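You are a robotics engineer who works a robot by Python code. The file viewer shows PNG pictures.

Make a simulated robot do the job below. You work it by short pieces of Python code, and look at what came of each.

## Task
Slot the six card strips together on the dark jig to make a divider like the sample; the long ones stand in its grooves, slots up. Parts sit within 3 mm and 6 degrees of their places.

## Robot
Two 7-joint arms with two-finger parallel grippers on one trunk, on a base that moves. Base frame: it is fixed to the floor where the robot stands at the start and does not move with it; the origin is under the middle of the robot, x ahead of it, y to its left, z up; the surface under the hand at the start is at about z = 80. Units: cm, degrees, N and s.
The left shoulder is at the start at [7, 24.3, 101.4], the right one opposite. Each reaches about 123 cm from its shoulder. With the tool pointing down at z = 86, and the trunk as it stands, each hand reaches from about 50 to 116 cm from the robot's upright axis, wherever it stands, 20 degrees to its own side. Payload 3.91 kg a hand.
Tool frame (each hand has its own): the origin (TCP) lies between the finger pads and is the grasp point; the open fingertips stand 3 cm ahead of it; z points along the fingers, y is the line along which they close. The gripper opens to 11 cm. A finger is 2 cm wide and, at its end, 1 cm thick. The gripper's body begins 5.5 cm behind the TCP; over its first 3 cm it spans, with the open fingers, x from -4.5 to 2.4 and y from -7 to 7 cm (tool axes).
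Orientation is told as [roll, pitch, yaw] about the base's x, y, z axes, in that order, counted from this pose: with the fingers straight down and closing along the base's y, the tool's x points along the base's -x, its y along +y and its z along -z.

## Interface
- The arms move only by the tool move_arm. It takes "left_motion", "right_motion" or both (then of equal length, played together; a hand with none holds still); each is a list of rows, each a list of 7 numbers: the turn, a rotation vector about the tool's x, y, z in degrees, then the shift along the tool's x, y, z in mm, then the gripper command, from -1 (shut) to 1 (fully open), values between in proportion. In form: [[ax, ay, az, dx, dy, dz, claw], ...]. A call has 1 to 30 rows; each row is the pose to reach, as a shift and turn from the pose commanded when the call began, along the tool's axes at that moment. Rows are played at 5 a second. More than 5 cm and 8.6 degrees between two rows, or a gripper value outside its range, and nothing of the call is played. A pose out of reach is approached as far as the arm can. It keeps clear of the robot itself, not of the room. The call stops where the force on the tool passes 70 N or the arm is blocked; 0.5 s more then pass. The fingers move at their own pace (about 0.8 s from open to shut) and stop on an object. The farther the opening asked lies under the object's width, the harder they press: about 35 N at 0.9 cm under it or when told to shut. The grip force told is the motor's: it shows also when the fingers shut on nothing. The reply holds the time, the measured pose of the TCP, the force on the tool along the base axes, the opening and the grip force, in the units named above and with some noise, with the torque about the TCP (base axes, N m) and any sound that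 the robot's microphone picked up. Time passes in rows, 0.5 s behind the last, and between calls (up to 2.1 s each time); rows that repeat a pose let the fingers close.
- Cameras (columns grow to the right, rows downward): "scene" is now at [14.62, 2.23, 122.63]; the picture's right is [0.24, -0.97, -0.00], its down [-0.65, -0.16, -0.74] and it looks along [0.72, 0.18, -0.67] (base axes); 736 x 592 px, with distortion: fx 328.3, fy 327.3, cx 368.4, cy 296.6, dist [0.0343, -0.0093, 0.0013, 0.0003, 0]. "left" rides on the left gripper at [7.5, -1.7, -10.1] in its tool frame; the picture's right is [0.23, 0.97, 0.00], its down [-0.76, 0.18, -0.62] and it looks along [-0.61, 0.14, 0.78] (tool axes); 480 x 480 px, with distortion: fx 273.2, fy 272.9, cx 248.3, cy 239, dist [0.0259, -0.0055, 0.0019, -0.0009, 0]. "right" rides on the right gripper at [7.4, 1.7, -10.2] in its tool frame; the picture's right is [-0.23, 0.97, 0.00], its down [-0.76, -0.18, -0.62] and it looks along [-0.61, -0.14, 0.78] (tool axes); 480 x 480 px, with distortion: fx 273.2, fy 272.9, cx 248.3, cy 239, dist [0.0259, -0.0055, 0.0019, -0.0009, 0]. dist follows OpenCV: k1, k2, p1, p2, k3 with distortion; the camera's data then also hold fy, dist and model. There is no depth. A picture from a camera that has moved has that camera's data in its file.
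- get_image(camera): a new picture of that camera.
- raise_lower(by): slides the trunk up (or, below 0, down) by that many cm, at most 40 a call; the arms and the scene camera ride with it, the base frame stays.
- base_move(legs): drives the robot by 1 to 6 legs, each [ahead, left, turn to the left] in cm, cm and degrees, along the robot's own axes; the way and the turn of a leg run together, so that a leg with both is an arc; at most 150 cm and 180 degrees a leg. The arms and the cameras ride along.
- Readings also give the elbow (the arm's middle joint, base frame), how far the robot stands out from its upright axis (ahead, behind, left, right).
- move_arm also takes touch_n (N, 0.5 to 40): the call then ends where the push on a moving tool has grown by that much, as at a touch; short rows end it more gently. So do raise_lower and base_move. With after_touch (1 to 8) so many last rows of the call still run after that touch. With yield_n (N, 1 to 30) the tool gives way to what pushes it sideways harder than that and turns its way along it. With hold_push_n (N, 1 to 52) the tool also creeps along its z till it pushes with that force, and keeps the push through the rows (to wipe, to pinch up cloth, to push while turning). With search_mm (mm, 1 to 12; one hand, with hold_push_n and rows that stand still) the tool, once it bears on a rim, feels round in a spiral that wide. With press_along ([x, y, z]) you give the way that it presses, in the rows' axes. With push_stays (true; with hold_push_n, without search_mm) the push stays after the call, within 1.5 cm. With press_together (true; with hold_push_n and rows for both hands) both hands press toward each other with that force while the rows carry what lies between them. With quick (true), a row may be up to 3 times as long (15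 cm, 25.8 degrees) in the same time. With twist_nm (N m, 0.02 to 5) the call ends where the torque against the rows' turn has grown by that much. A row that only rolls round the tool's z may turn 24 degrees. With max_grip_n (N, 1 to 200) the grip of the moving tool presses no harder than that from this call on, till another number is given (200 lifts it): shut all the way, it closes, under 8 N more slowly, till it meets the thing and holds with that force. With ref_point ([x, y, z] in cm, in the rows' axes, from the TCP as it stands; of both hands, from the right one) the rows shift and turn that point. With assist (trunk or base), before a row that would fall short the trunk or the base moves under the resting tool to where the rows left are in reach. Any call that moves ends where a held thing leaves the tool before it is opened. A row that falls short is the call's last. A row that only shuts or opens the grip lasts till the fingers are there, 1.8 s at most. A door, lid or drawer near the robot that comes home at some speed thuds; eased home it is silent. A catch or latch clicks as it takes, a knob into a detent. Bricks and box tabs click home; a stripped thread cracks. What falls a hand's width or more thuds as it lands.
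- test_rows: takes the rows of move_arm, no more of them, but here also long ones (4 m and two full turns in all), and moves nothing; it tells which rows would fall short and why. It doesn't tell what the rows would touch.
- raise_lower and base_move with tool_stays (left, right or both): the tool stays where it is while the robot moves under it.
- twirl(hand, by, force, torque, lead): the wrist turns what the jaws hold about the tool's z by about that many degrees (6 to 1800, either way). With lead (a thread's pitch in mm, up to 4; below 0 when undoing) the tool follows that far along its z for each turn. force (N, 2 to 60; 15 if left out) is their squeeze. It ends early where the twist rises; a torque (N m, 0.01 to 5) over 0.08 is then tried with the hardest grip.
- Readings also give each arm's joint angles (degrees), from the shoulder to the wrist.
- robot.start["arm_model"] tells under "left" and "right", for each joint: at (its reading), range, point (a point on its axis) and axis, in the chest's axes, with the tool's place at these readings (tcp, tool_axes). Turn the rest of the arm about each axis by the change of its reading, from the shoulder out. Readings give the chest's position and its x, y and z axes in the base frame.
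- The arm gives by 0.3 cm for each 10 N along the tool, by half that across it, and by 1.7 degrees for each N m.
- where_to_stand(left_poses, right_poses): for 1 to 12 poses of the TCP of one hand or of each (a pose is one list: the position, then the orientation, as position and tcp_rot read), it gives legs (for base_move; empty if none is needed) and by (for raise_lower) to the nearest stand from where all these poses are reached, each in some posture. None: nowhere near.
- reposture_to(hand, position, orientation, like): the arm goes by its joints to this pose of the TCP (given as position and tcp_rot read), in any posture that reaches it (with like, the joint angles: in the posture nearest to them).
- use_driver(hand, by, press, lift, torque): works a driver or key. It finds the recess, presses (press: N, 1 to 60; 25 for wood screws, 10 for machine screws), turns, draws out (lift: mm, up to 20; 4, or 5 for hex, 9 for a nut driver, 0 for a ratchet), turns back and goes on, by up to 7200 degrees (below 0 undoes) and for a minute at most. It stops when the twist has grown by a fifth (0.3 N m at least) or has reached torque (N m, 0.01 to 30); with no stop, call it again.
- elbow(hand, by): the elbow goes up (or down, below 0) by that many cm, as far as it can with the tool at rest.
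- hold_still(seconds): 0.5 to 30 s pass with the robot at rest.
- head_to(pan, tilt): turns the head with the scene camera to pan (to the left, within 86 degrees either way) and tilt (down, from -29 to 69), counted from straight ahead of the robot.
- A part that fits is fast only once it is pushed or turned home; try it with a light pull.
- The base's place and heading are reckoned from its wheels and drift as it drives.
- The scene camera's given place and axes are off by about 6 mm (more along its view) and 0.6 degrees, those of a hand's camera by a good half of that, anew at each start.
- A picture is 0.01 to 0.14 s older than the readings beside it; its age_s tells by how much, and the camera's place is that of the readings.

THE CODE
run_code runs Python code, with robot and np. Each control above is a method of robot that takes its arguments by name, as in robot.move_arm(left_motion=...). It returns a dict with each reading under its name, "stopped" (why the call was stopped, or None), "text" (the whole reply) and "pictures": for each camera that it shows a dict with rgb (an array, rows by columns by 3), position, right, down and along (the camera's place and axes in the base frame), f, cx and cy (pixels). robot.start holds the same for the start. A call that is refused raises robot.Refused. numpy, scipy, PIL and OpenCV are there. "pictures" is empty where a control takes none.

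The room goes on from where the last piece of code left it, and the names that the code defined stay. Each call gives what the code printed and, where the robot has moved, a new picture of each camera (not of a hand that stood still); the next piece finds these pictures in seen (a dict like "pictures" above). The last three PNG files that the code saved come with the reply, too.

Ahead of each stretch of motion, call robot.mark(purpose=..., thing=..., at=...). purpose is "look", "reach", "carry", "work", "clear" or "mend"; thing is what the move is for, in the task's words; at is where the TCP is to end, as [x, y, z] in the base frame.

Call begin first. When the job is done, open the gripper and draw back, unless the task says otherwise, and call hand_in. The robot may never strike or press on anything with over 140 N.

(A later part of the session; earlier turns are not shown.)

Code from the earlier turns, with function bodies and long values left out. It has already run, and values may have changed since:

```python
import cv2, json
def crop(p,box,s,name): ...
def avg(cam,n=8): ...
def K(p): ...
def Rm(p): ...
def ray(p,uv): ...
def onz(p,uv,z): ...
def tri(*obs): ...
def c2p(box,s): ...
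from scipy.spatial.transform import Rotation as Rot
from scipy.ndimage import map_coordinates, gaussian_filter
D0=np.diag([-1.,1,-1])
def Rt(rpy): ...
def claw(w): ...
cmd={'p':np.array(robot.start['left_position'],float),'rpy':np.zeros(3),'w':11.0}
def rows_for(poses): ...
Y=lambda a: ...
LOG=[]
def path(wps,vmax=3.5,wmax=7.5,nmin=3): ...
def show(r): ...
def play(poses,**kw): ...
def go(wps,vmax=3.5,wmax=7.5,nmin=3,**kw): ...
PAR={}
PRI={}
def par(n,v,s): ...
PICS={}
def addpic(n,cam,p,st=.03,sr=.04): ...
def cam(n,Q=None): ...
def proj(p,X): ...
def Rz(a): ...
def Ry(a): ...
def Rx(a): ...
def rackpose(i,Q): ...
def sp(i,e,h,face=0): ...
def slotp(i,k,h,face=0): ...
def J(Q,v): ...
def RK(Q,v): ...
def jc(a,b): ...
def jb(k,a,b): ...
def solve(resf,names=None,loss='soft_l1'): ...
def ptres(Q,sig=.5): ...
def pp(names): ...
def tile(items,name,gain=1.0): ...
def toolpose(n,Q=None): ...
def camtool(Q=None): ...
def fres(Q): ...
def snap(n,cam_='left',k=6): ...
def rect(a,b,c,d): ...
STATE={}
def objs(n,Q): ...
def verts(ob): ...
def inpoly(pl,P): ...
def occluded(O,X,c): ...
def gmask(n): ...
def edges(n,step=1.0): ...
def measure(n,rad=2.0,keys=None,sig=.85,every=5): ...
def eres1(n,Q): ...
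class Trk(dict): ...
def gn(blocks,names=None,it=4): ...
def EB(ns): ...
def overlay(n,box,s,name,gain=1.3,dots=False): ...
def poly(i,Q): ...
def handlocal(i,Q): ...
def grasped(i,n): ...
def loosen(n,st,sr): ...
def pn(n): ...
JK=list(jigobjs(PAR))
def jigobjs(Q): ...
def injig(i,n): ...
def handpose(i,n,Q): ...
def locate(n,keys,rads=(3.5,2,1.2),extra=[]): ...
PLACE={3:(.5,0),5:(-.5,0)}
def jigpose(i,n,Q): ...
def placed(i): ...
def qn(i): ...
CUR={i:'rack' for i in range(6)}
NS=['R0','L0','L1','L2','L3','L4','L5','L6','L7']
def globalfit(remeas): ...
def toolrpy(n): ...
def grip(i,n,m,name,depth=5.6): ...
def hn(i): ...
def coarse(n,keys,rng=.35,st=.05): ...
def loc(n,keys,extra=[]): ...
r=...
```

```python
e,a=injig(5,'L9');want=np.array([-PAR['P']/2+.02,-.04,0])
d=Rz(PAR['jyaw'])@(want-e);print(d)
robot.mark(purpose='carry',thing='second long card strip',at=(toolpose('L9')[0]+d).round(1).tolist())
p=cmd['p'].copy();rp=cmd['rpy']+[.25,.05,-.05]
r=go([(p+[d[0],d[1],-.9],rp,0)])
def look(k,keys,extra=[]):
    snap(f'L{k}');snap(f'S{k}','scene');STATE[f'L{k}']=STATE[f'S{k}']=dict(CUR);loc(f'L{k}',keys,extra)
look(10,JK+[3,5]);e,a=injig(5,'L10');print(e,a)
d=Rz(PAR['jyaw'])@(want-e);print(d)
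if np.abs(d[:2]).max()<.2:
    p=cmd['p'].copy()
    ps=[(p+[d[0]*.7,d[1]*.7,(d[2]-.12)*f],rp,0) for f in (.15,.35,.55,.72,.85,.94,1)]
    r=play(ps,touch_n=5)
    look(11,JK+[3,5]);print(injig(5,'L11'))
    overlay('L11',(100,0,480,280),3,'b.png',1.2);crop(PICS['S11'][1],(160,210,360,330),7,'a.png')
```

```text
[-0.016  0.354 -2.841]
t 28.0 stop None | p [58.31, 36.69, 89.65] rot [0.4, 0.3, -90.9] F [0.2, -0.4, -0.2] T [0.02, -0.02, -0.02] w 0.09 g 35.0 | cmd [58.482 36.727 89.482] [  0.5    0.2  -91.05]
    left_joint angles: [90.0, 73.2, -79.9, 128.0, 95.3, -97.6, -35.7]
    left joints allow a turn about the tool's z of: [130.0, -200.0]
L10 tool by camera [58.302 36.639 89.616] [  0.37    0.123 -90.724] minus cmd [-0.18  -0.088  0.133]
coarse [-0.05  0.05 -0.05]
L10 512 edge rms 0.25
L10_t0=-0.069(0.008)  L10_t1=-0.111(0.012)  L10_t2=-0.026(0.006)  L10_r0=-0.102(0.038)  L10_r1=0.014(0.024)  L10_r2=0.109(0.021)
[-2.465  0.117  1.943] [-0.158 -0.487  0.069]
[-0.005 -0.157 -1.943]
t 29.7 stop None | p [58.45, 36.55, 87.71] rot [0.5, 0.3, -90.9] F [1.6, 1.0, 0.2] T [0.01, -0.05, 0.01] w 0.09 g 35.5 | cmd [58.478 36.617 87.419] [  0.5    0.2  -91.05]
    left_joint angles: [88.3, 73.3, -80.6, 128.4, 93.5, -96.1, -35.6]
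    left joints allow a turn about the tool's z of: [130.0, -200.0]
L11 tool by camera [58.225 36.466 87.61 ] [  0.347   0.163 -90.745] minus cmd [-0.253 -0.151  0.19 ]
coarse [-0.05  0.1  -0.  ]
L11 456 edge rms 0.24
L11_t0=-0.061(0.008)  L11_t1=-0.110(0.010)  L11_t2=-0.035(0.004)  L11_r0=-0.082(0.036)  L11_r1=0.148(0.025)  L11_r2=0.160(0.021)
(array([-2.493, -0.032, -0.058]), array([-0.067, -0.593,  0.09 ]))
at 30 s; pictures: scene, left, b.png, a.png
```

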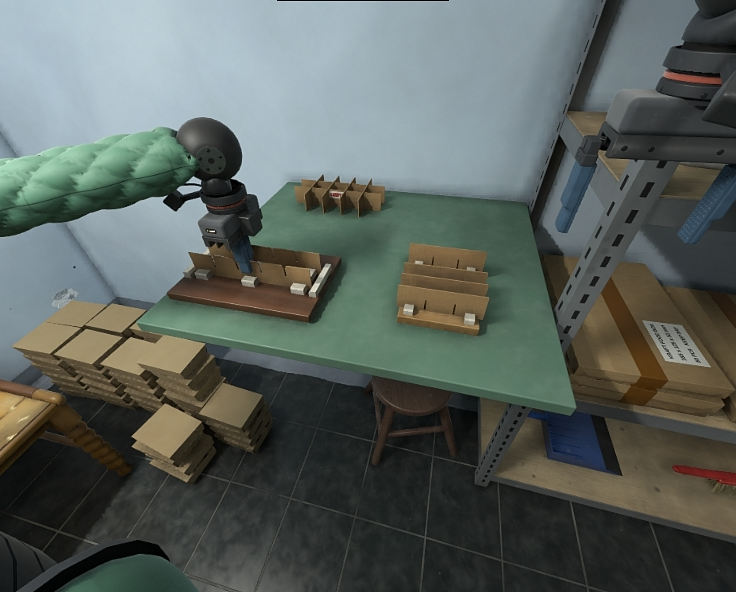

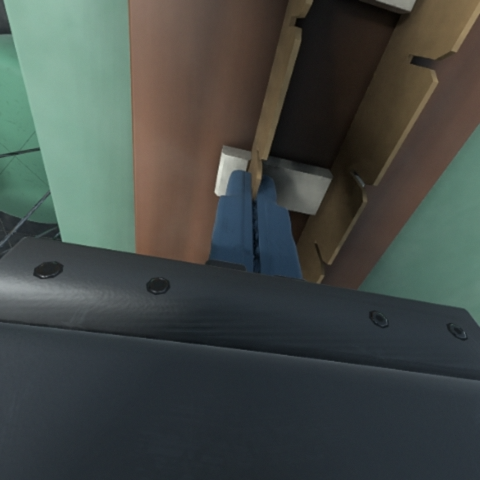

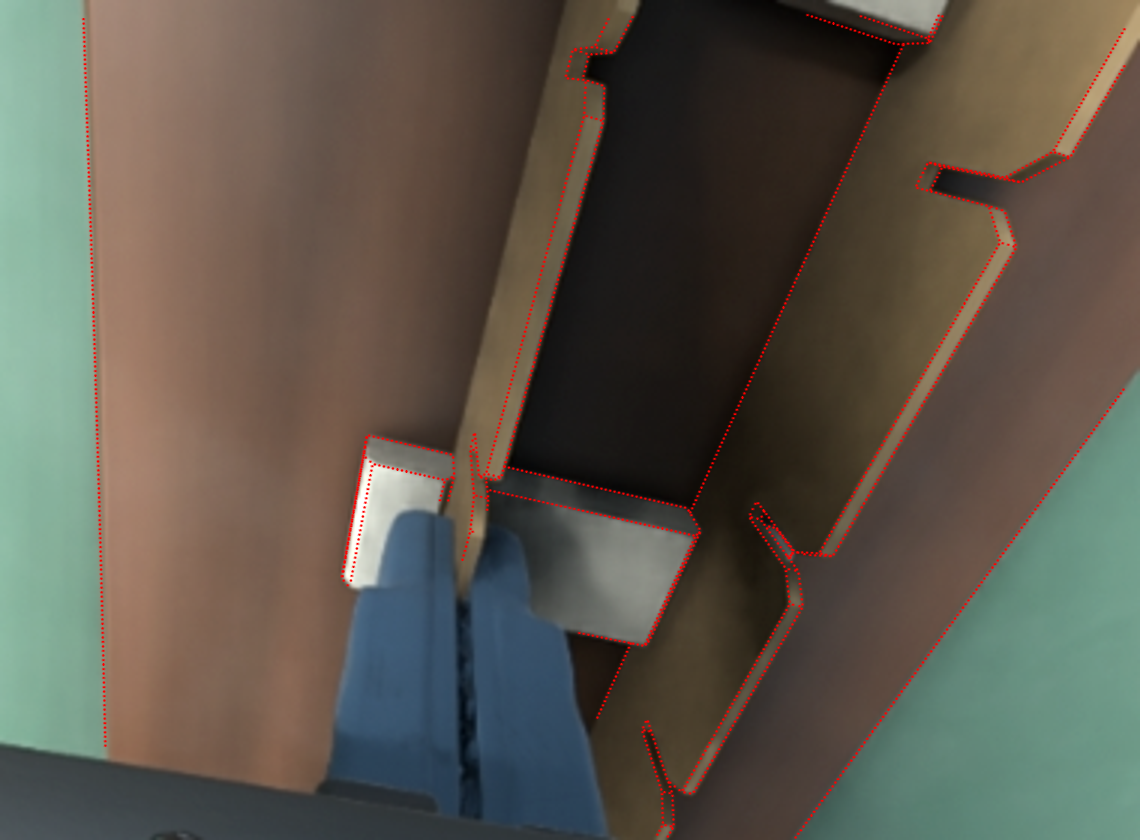

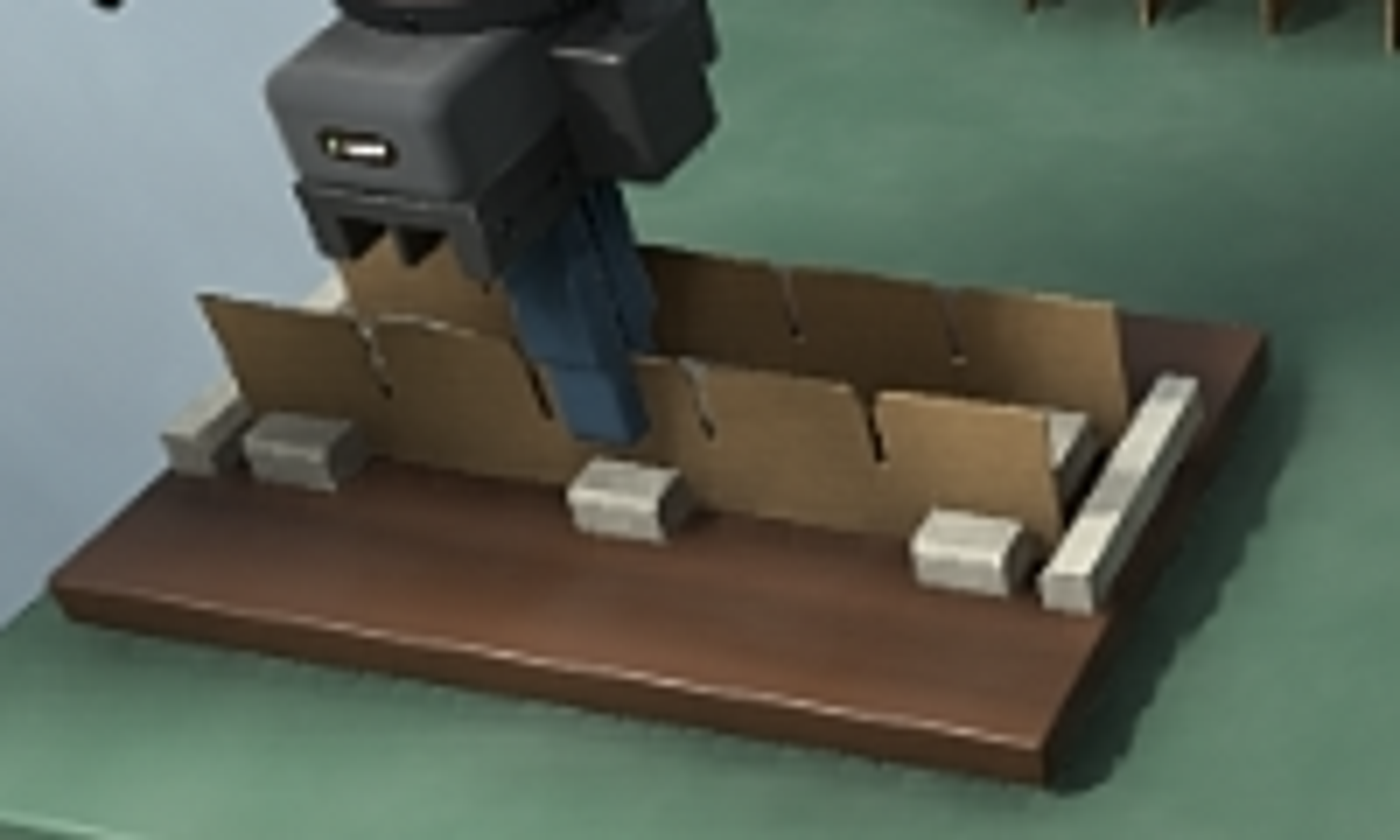

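```python
robot.mark(purpose='clear',thing='second long card strip',at=toolpose('L11')[0].round(1).tolist())
r=play([(cmd['p'],cmd['rpy'],1.9)])
placed(5);CUR[5]='jig';look(12,JK+[3,5],qn(5))
o=rackpose(0,PAR)[0];tgt=o+[0,0,8.9];p=cmd['p'].copy();rp=np.array([.3,.1,-91.0]);off=np.array([-.15,-.1,.12])
robot.mark(purpose='reach',thing='first short card strip',at=tgt.round(1).tolist())
r=go([(p+[0,0,2.5],rp,1.9),(p+[0,-2.5,4.8],rp,1.9),(p+[-.2,-10,5.8],rp,1.9),(tgt+[.2,5,2],rp,1.9),(tgt-off,rp,1.9)],vmax=3.5)
look(13,[0,1,2,4])
for n,v,s in [('kp',5.2,.5),('kw',.9,.3),('kh',1.35,.4),('kg',.27,.1),('kc',.19,.1),('kd',.36,.2),('ko',1.9,.4)]: par(n,v,s)
def rackobjs(Q):
    O={};R=Rz(Q['ryaw']-90);h=Q['kh'];w=Q['kg']/2;c=Q['kc'];d=Q['kd'];xs=[(i-2.5)*Q['rp'] for i in range(6)]
    ab=[(xs[0]-Q['ko'],xs[0]-w)]+[(xs[i]+w,xs[i+1]-w) for i in range(5)]+[(xs[5]+w,xs[5]+Q['ko'])]
    for k in (-1,1):
        o=RK(Q,[0,k*Q['kp'],0])
        for j,(a,b) in enumerate(ab): O[f'k{k}{j}']=(o,R,np.array([(a,0),(b,0),(b,h-d),(b-c,h),(a+c,h),(a,h-d)]),Q['kw'],True)
    return O
def objs(n,Q):
    O={}
    for i,s in STATE[n].items():
        o,R=rackpose(i,Q) if s=='rack' else handpose(i,n,Q) if s=='hand' else jigpose(i,n,Q)
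        O[i]=(o,R,poly(i,Q),Q['t']/2,True)
    O.update(rackobjs(Q));O.update(jigobjs(Q));return O
KK=list(rackobjs(PAR))
overlay('L13',(0,0,480,300),3,'a.png',1.2);overlay('L7',(0,0,480,300),3,'b.png',1.2)
```

```text
t 30.3 stop None | p [58.46, 36.52, 87.74] rot [0.4, 0.3, -90.9] F [0.0, 0.1, 0.4] T [-0.01, 0.01, 0.03] w 1.89 g 0.0 | cmd [58.478 36.617 87.419] [  0.5    0.2  -91.05]
    left_mean force: [0.21, 0.1, 0.15]
    left_joint angles: [88.3, 73.2, -80.6, 128.4, 93.6, -96.1, -35.6]
    left joints allow a turn about the tool's z of: [130.0, -200.0]
L12 tool by camera [58.24  36.437 87.635] [  0.323   0.115 -90.752] minus cmd [-0.239 -0.18   0.216]
coarse [-0.05  0.1  -0.  ]
L12 497 edge rms 0.19
L12_t0=-0.067(0.008)  L12_t1=-0.107(0.010)  L12_t2=-0.037(0.005)  L12_r0=-0.064(0.037)  L12_r1=0.166(0.026)  L12_r2=0.160(0.022)  qx5=-0.013(0.006)  qy5=-0.027(0.014)  qz5=0.017(0.049)  qa5=-0.031(0.042)  qb5=-0.162(0.058)  qc5=-0.017(0.182)
t 34.5 stop None | p [57.14, -0.12, 90.84] rot [0.3, 0.3, -91.0] F [-0.3, 0.3, 0.0] T [0.02, -0.02, 0.0] w 1.89 g 0.0 | cmd [57.389 -0.062 90.65 ] [  0.3   0.1 -91. ]
    left_joint angles: [94.3, 31.8, -83.1, 123.9, 97.3, -95.8, 1.8]
    left joints allow a turn about the tool's z of: [170.0, -170.0]
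L13 tool by camera [57.154 -0.19  90.802] [  0.351   0.304 -90.763] minus cmd [-0.236 -0.127  0.151]
coarse [0.1  0.05 0.1 ]
L13 472 edge rms 0.22
L13_t0=-0.015(0.009)  L13_t1=0.067(0.015)  L13_t2=0.024(0.009)  L13_r0=0.152(0.045)  L13_r1=0.449(0.030)  L13_r2=0.108(0.026)
at 35 s; pictures: scene, left, a.png, b.png
```

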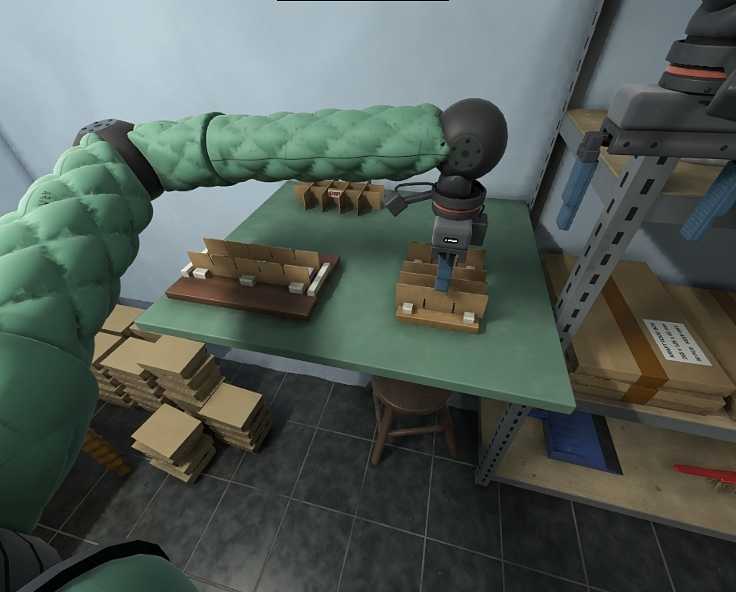

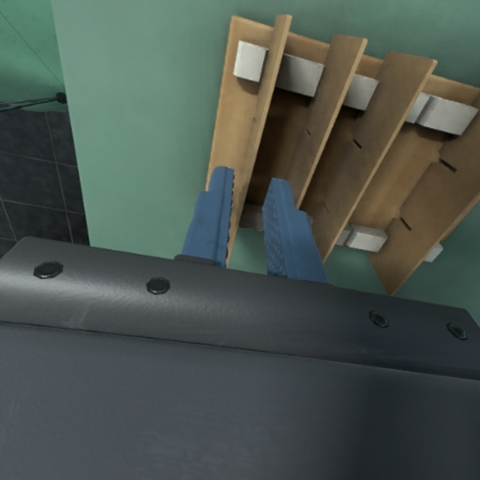

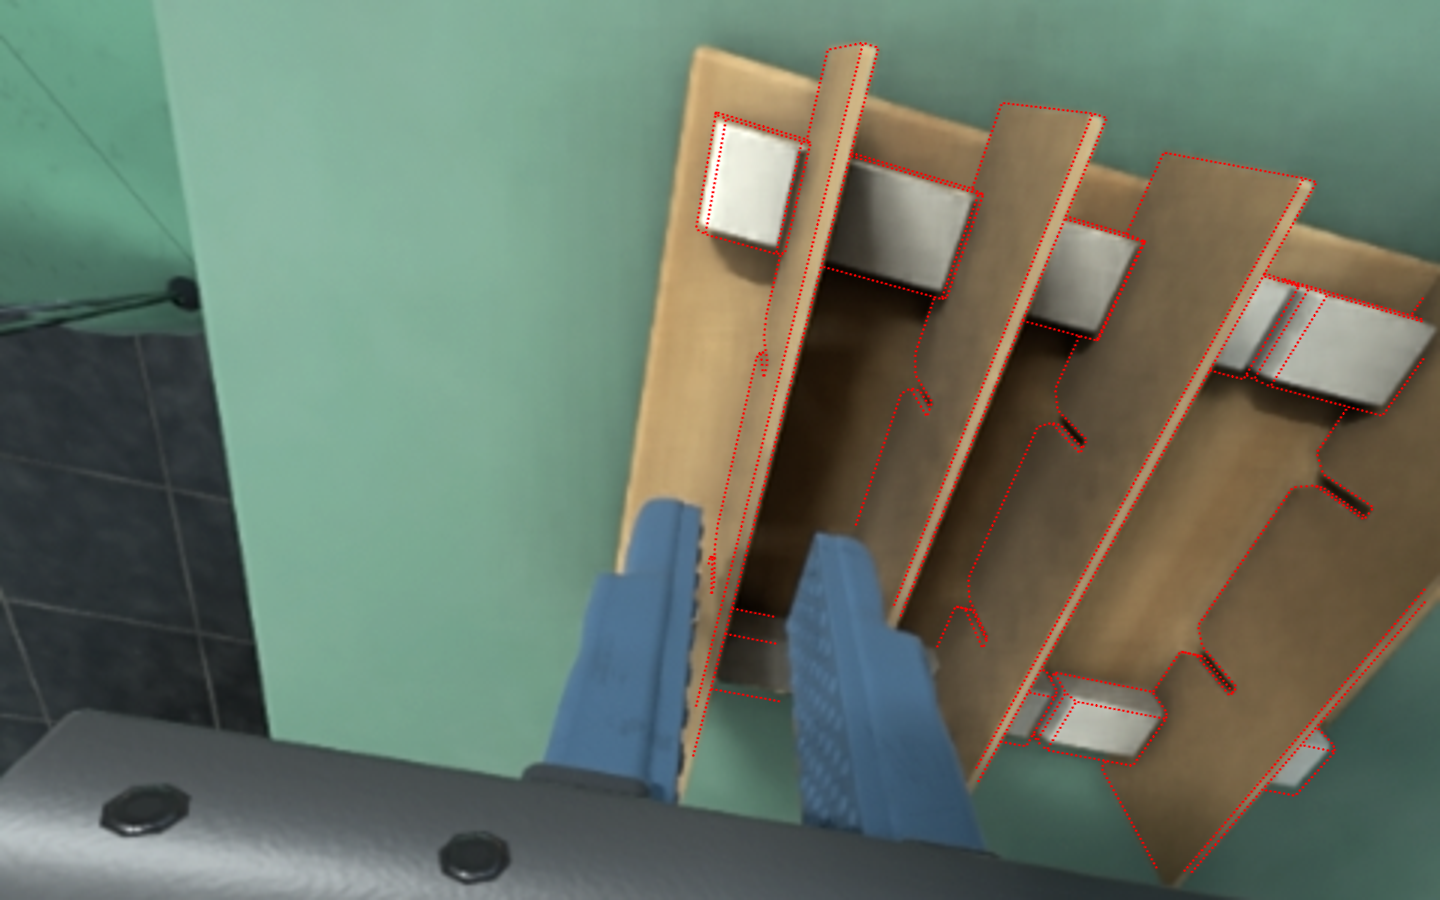

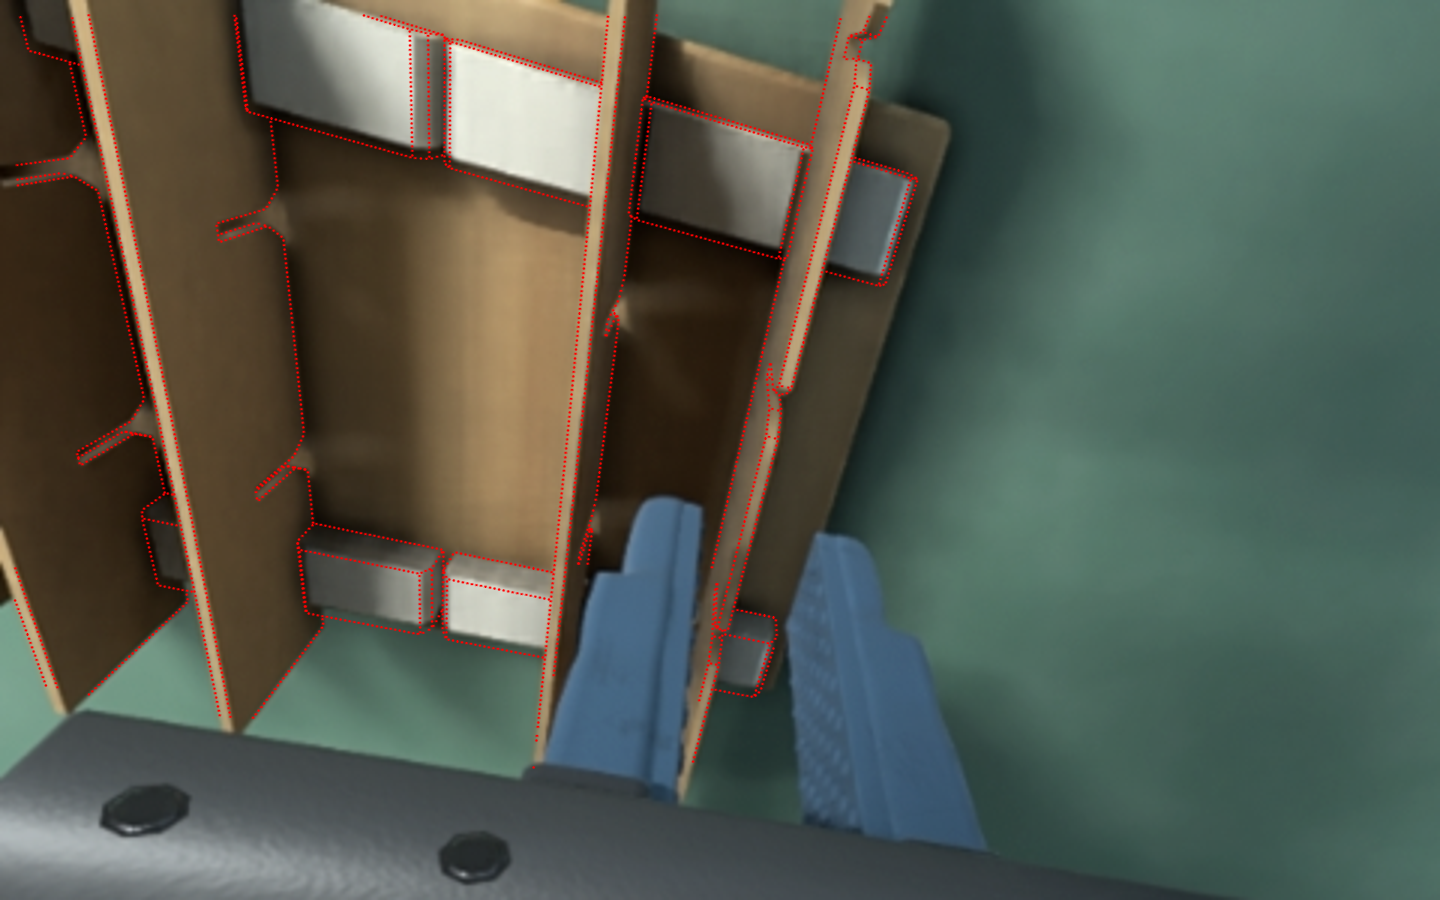

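```python
PAR['kw']=.79;PAR['kp']=5.22
NS=['R0','L0','L1','L2','L3','L4','L5','L6','L7','L8','L9','L12','L13']
for n in NS: loosen(n,.08,.1)
globalfit(NS[1:]);globalfit(NS[1:])
pp(['H','Ls','Ll','P','rz','jx','jy','jyaw','jz','ryaw','kp','kw','kh','kg']+pn('left')+qn(3)+qn(5)+pn('L13')+[f'ln{i}' for i in range(6)]+[f'dv{i}' for i in range(6)])
def grip(i,k,name,depth=5.6):
    n=f'L{k}';o,R=rackpose(i,PAR);tgt=o+R@[0,0,3.5]+[0,0,depth-3.5];d=tgt-toolpose(n)[0]+[-.04,-.06,0]
    print('delta',d,'rpy',toolrpy(n));assert np.abs(d[:2]).max()<.5
    robot.mark(purpose='reach',thing=name,at=tgt.round(1).tolist())
    ps=path([(cmd['p']+d,cmd['rpy'],1.9)],vmax=1.6);ps+=[(ps[-1][0],ps[-1][1],0)]
    r=play(ps);look(k+1,KK+[j for j in CUR if CUR[j]=='rack' and j!=i])
    m=f'L{k+1}';grasped(i,m);CUR[i]='hand';STATE[m]=dict(CUR);return r
def shorterr(i,n):
    o,R=handpose(i,n,PAR);Rj=Rz(PAR['jyaw'])
    want=np.array([(PAR['qx3']+PAR['qx5'])/2,PLACE[i][1]*PAR['P']+(PAR['qy3']+PAR['qy5'])/2,0])
    return Rj.T@(o-J(PAR,[0,0,0]))-want,Rot.from_matrix(Rj.T@R@Rz(-90)).as_euler('xyz',degrees=True)
def carry(i,slot,name,rp2=(.2,.1,-1.1),off=(-.15,-.1,.1)):
    PLACE[i]=(0,slot);tgt=J(PAR,[PAR[f'hx{i}'],slot*PAR['P']-.04,PAR[f'hz{i}']+5.9])
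    robot.mark(purpose='carry',thing=name,at=tgt.round(1).tolist())
    p=cmd['p'].copy();rp=cmd['rpy'].copy();rp2=np.array(rp2);q=tgt-off;mix=lambda f:rp+f*(rp2-rp)
    a=p+.25*(q-p);a[2]=95.8;b=p+.8*(q-p);b[2]=95.6
    return go([(p+[0,0,3],rp,0),(p+[0,1.5,6.8],rp,0),(a,mix(.2),0),(b,mix(.85),0),(q,rp2,0)],vmax=3.2,wmax=7.5)
r=grip(0,13,'first short card strip')
if r['stopped'] is None and np.linalg.norm(r['left_contact_force'])<6:
    r=carry(0,1.5,'first short card strip')
    look(15,JK+[3,5,0],hn(0));print(shorterr(0,'L15'))
    overlay('L15',(0,0,480,300),3,'b.png',1.2);overlay('S15',(160,190,360,330),7,'a.png',1.1)
```

```text
[0.33, 0.17, 0.16, 0.19, 0.32, 0.18, 0.21, 0.22, 0.23, 0.23, 0.18, 0.17, 0.29]
[0.33, 0.18, 0.15, 0.17, 0.3, 0.18, 0.21, 0.22, 0.16, 0.21, 0.19, 0.18, 0.19]
H=4.934(0.011)  Ls=14.929(0.029)  Ll=24.896(0.050)  P=4.968(0.009)  rz=81.843(0.051)  jx=60.760(0.034)  jy=36.271(0.035)  jyaw=-0.894(0.074)  jz=81.930(0.051)  ryaw=-0.750(0.072)  kp=5.183(0.010)  kw=0.797(0.002)  kh=1.202(0.009)  kg=0.286(0.005)  left_t0=-0.088(0.014)  left_t1=0.487(0.024)  left_t2=0.210(0.040)  left_r0=-0.079(0.035)  left_r1=0.353(0.050)  left_r2=-0.014(0.052)  qx3=0.055(0.005)  qy3=-0.037(0.009)  qz3=0.088(0.016)  qa3=-0.035(0.039)  qb3=-0.028(0.048)  qc3=-0.099(0.089)  qx5=-0.015(0.007)  qy5=-0.001(0.016)  qz5=0.059(0.050)  qa5=-0.010(0.044)  qb5=-0.060(0.067)  qc5=-0.030(0.182)  L13_t0=0.070(0.038)  L13_t1=0.016(0.036)  L13_t2=-0.038(0.033)  L13_r0=0.002(0.051)  L13_r1=0.134(0.048)  L13_r2=0.054(0.044)  ln0=0.109(0.065)  ln1=0.031(0.055)  ln2=0.038(0.048)  ln3=0.015(0.057)  ln4=0.238(0.048)  ln5=-0.014(0.051)  dv0=-0.019(0.006)  dv1=0.003(0.005)  dv2=0.000(0.004)  dv3=0.020(0.010)  dv4=-0.005(0.005)  dv5=0.014(0.006)
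delta [-0.062 -0.067 -3.399] rpy [  0.485   0.337 -90.721]
t 36.4 stop None | p [57.17, -0.12, 87.5] rot [0.4, 0.3, -90.9] F [-0.6, 0.7, 0.3] T [0.04, 0.02, -0.01] w 0.09 g 34.7 | cmd [57.328 -0.129 87.251] [  0.3   0.1 -91. ]
    left_joint angles: [92.0, 31.9, -84.7, 124.4, 94.1, -94.5, 1.9]
    left joints allow a turn about the tool's z of: [170.0, -170.0]
L14 tool by camera [57.248 -0.181 87.386] [  0.406   0.36  -90.806] minus cmd [-0.08  -0.052  0.135]
coarse [-0.   -0.05  0.05]
L14 537 edge rms 0.22
L14_t0=0.001(0.006)  L14_t1=0.027(0.010)  L14_t2=-0.044(0.006)  L14_r0=-0.135(0.032)  L14_r1=0.015(0.022)  L14_r2=-0.057(0.018)
in hand [ 0.012 -0.076  5.611] [-0.223  0.523 -0.036]
t 41.6 stop None | p [60.94, 43.7, 93.61] rot [0.1, 0.1, -1.1] F [0.0, 0.6, -0.4] T [-0.01, -0.03, 0.0] w 0.08 g 34.9 | cmd [61.037 43.782 93.342] [ 0.2  0.1 -1.1]
    left_joint angles: [96.4, 76.3, -83.1, 121.2, 97.7, -100.2, 44.7]
    left joints allow a turn about the tool's z of: [210.0, -120.0]
L15 tool by camera [60.839 43.492 93.46 ] [ 0.102 -0.129 -0.893] minus cmd [-0.198 -0.291  0.118]
coarse [-0.    0.1   0.05]
L15 792 edge rms 0.23
L15_t0=0.117(0.014)  L15_t1=-0.014(0.008)  L15_t2=-0.017(0.007)  L15_r0=-0.173(0.024)  L15_r1=-0.048(0.032)  L15_r2=-0.017(0.016)  hx0=0.035(0.009)  hy0=-0.001(0.006)  hz0=5.619(0.038)  ha0=-0.076(0.046)  hb0=-0.112(0.050)  hc0=-0.264(0.134)
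(array([-0.073, -0.098,  5.939]), array([ 0.207, -0.572, -0.093]))
at 42 s; pictures: scene, left, b.png, a.png
```

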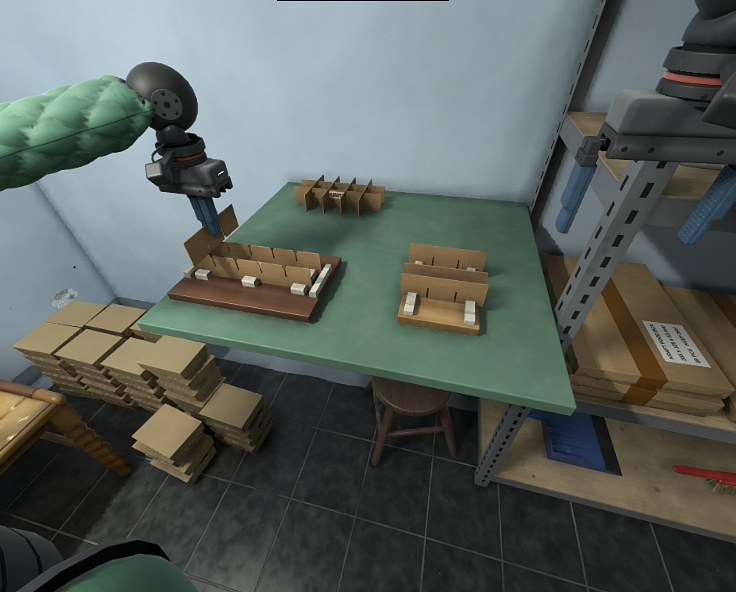

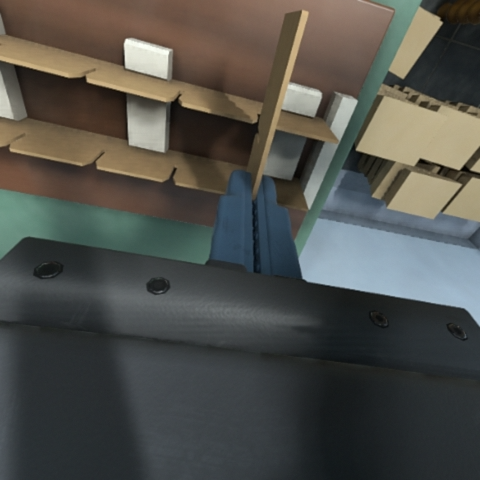

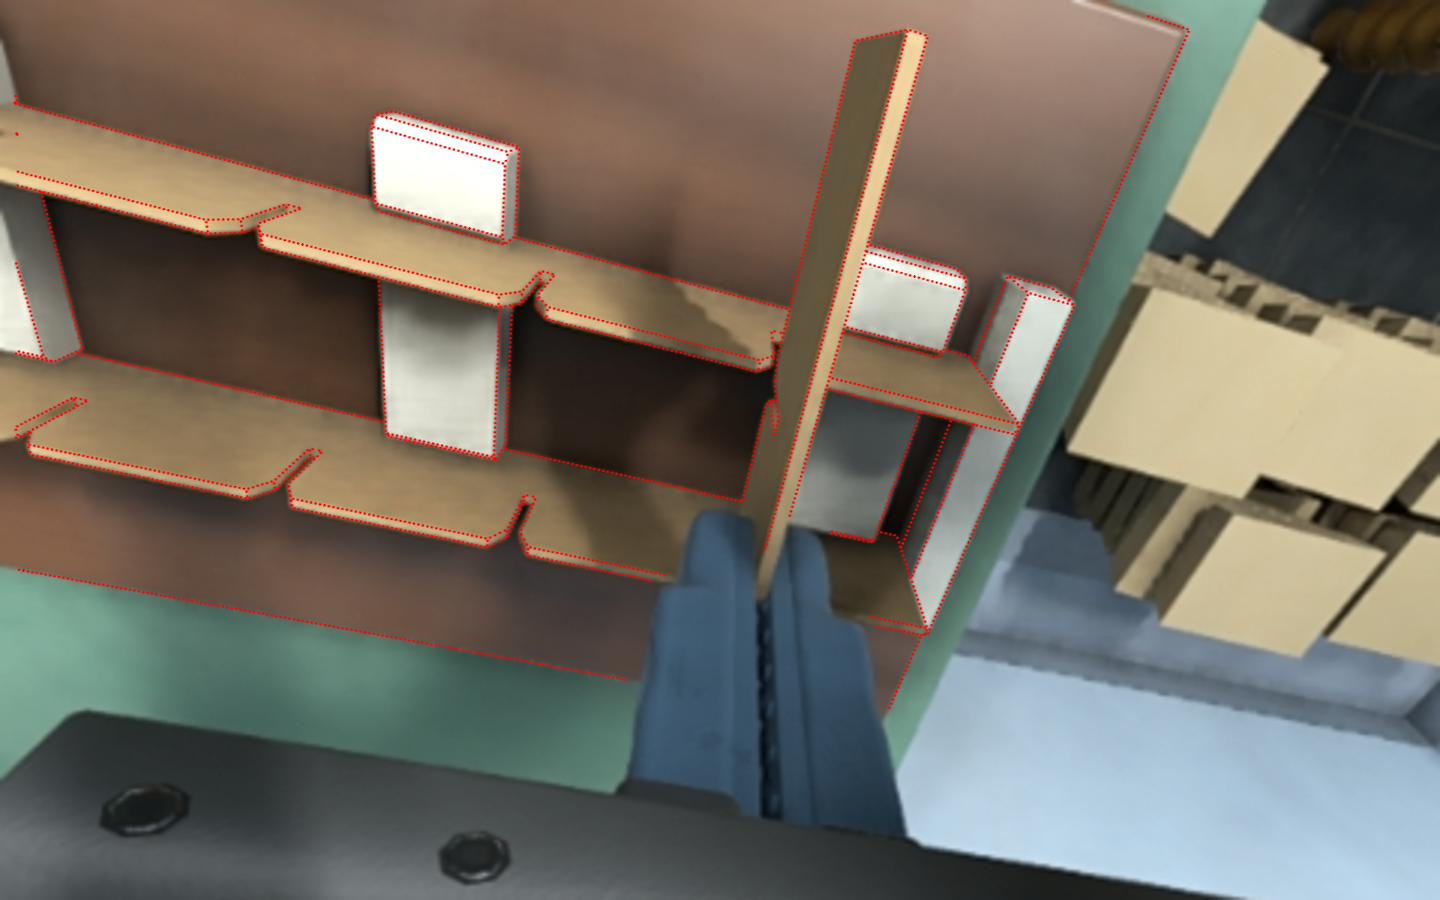

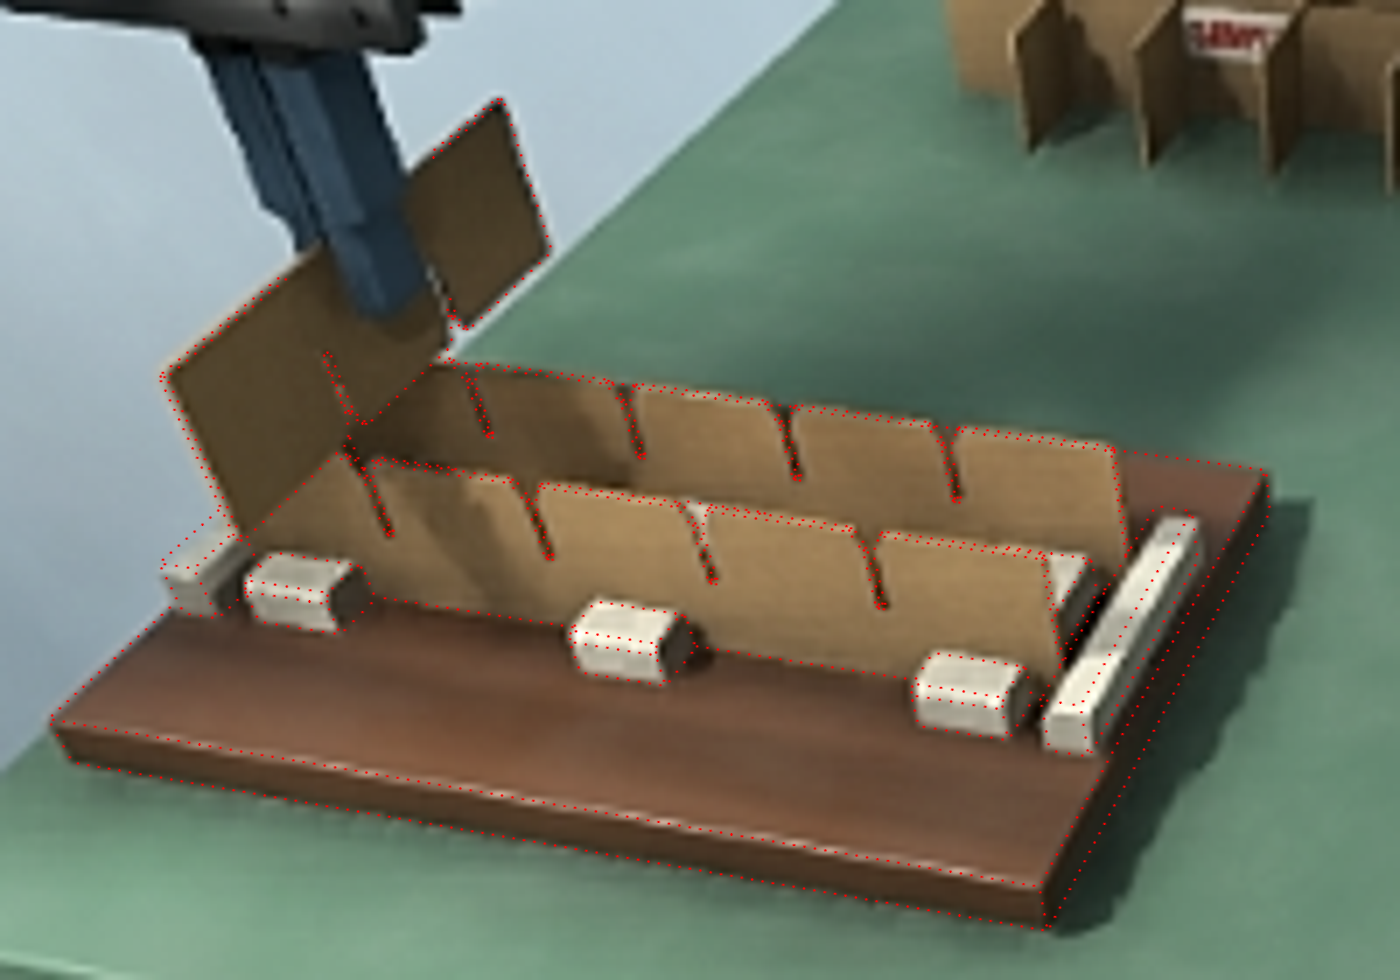

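```python
NS.append('L15');globalfit(['L15'])
def insert(i,k,name):
    e,a=shorterr(i,f'L{k}');print('err',e,a);assert np.abs(e[:2]).max()<.6
    d=-Rz(PAR['jyaw'])@e
    robot.mark(purpose='carry',thing=name,at=(toolpose(f'L{k}')[0]+d).round(1).tolist())
    rp=cmd['rpy']-.7*a
    r=go([(cmd['p']+[d[0]-.03,d[1]-.06,-1.],rp,0),(cmd['p']+[d[0]-.03,d[1]-.06,d[2]+2.8],rp,0)],vmax=.7,touch_n=4)
    look(k+1,JK+[j for j in CUR if CUR[j]!='rack']);e,a=shorterr(i,f'L{k+1}');print('err',e,a)
    if r['stopped'] or np.abs(e[:2]).max()>.22: return r
    d=-Rz(PAR['jyaw'])@e;p=cmd['p'].copy()
    robot.mark(purpose='work',thing=name,at=(toolpose(f'L{k+1}')[0]+d).round(1).tolist())
    r=play([(p+[d[0]*.8,d[1]*.8,(d[2]-.1)*f],rp,0) for f in (.1,.23,.37,.51,.65,.78,.88,.95,1)],touch_n=6)
    look(k+2,JK+[j for j in CUR if CUR[j]!='rack']);print('err',shorterr(i,f'L{k+2}'))
    overlay(f'L{k+2}',(0,0,480,300),3,'b.png',1.2);crop(PICS[f'S{k+2}'][1],(160,200,360,330),7,'a.png');return r
r=insert(0,15,'first short card strip')
```

```text
[0.33, 0.19, 0.15, 0.17, 0.31, 0.19, 0.21, 0.22, 0.16, 0.21, 0.19, 0.18, 0.19, 0.18]
err [-0.084 -0.078  5.945] [ 0.186 -0.593 -0.094]
t 43.6 stop None | p [60.97, 43.59, 90.32] rot [0.0, 0.5, -1.0] F [-0.8, 0.1, -0.2] T [0.0, 0.04, 0.0] w 0.08 g 35.2 | cmd [61.092 43.799 90.196] [ 0.07   0.515 -1.034]
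    left_joint angles: [93.8, 76.7, -84.0, 121.7, 95.9, -97.8, 44.4]
    left joints allow a turn about the tool's z of: [210.0, -120.0]
L16 tool by camera [60.81  43.535 90.333] [-0.068  0.43  -0.88 ] minus cmd [-0.283 -0.264  0.136]
coarse [ 0.05 -0.   -0.  ]
L16 745 edge rms 0.24
L16_t0=0.004(0.014)  L16_t1=-0.014(0.007)  L16_t2=0.040(0.005)  L16_r0=-0.201(0.025)  L16_r1=-0.012(0.038)  L16_r2=0.007(0.016)
err [-0.103 -0.119  2.768] [ 0.087 -0.055 -0.069]
t 45.6 stop None | p [60.96, 43.81, 87.63] rot [0.0, 0.4, -1.0] F [-0.6, 0.1, 2.3] T [0.03, -0.18, 0.04] w 0.08 g 35.2 | cmd [61.176 43.893 87.328] [ 0.07   0.515 -1.034]
    left_joint angles: [91.5, 77.1, -84.7, 122.0, 93.8, -95.6, 44.1]
    left joints allow a turn about the tool's z of: [210.0, -120.0]
L17 tool by camera [60.814 43.607 87.543] [-0.04   0.352 -0.901] minus cmd [-0.362 -0.286  0.216]
coarse [0.1 0.1 0.1]
L17 827 edge rms 0.27
L17_t0=0.113(0.010)  L17_t1=0.079(0.005)  L17_t2=-0.028(0.004)  L17_r0=-0.329(0.021)  L17_r1=-0.057(0.031)  L17_r2=-0.072(0.012)
err (array([-0.047,  0.058,  0.107]), array([ 0.061, -0.277, -0.056]))
at 46 s; pictures: scene, left, b.png, a.png
```

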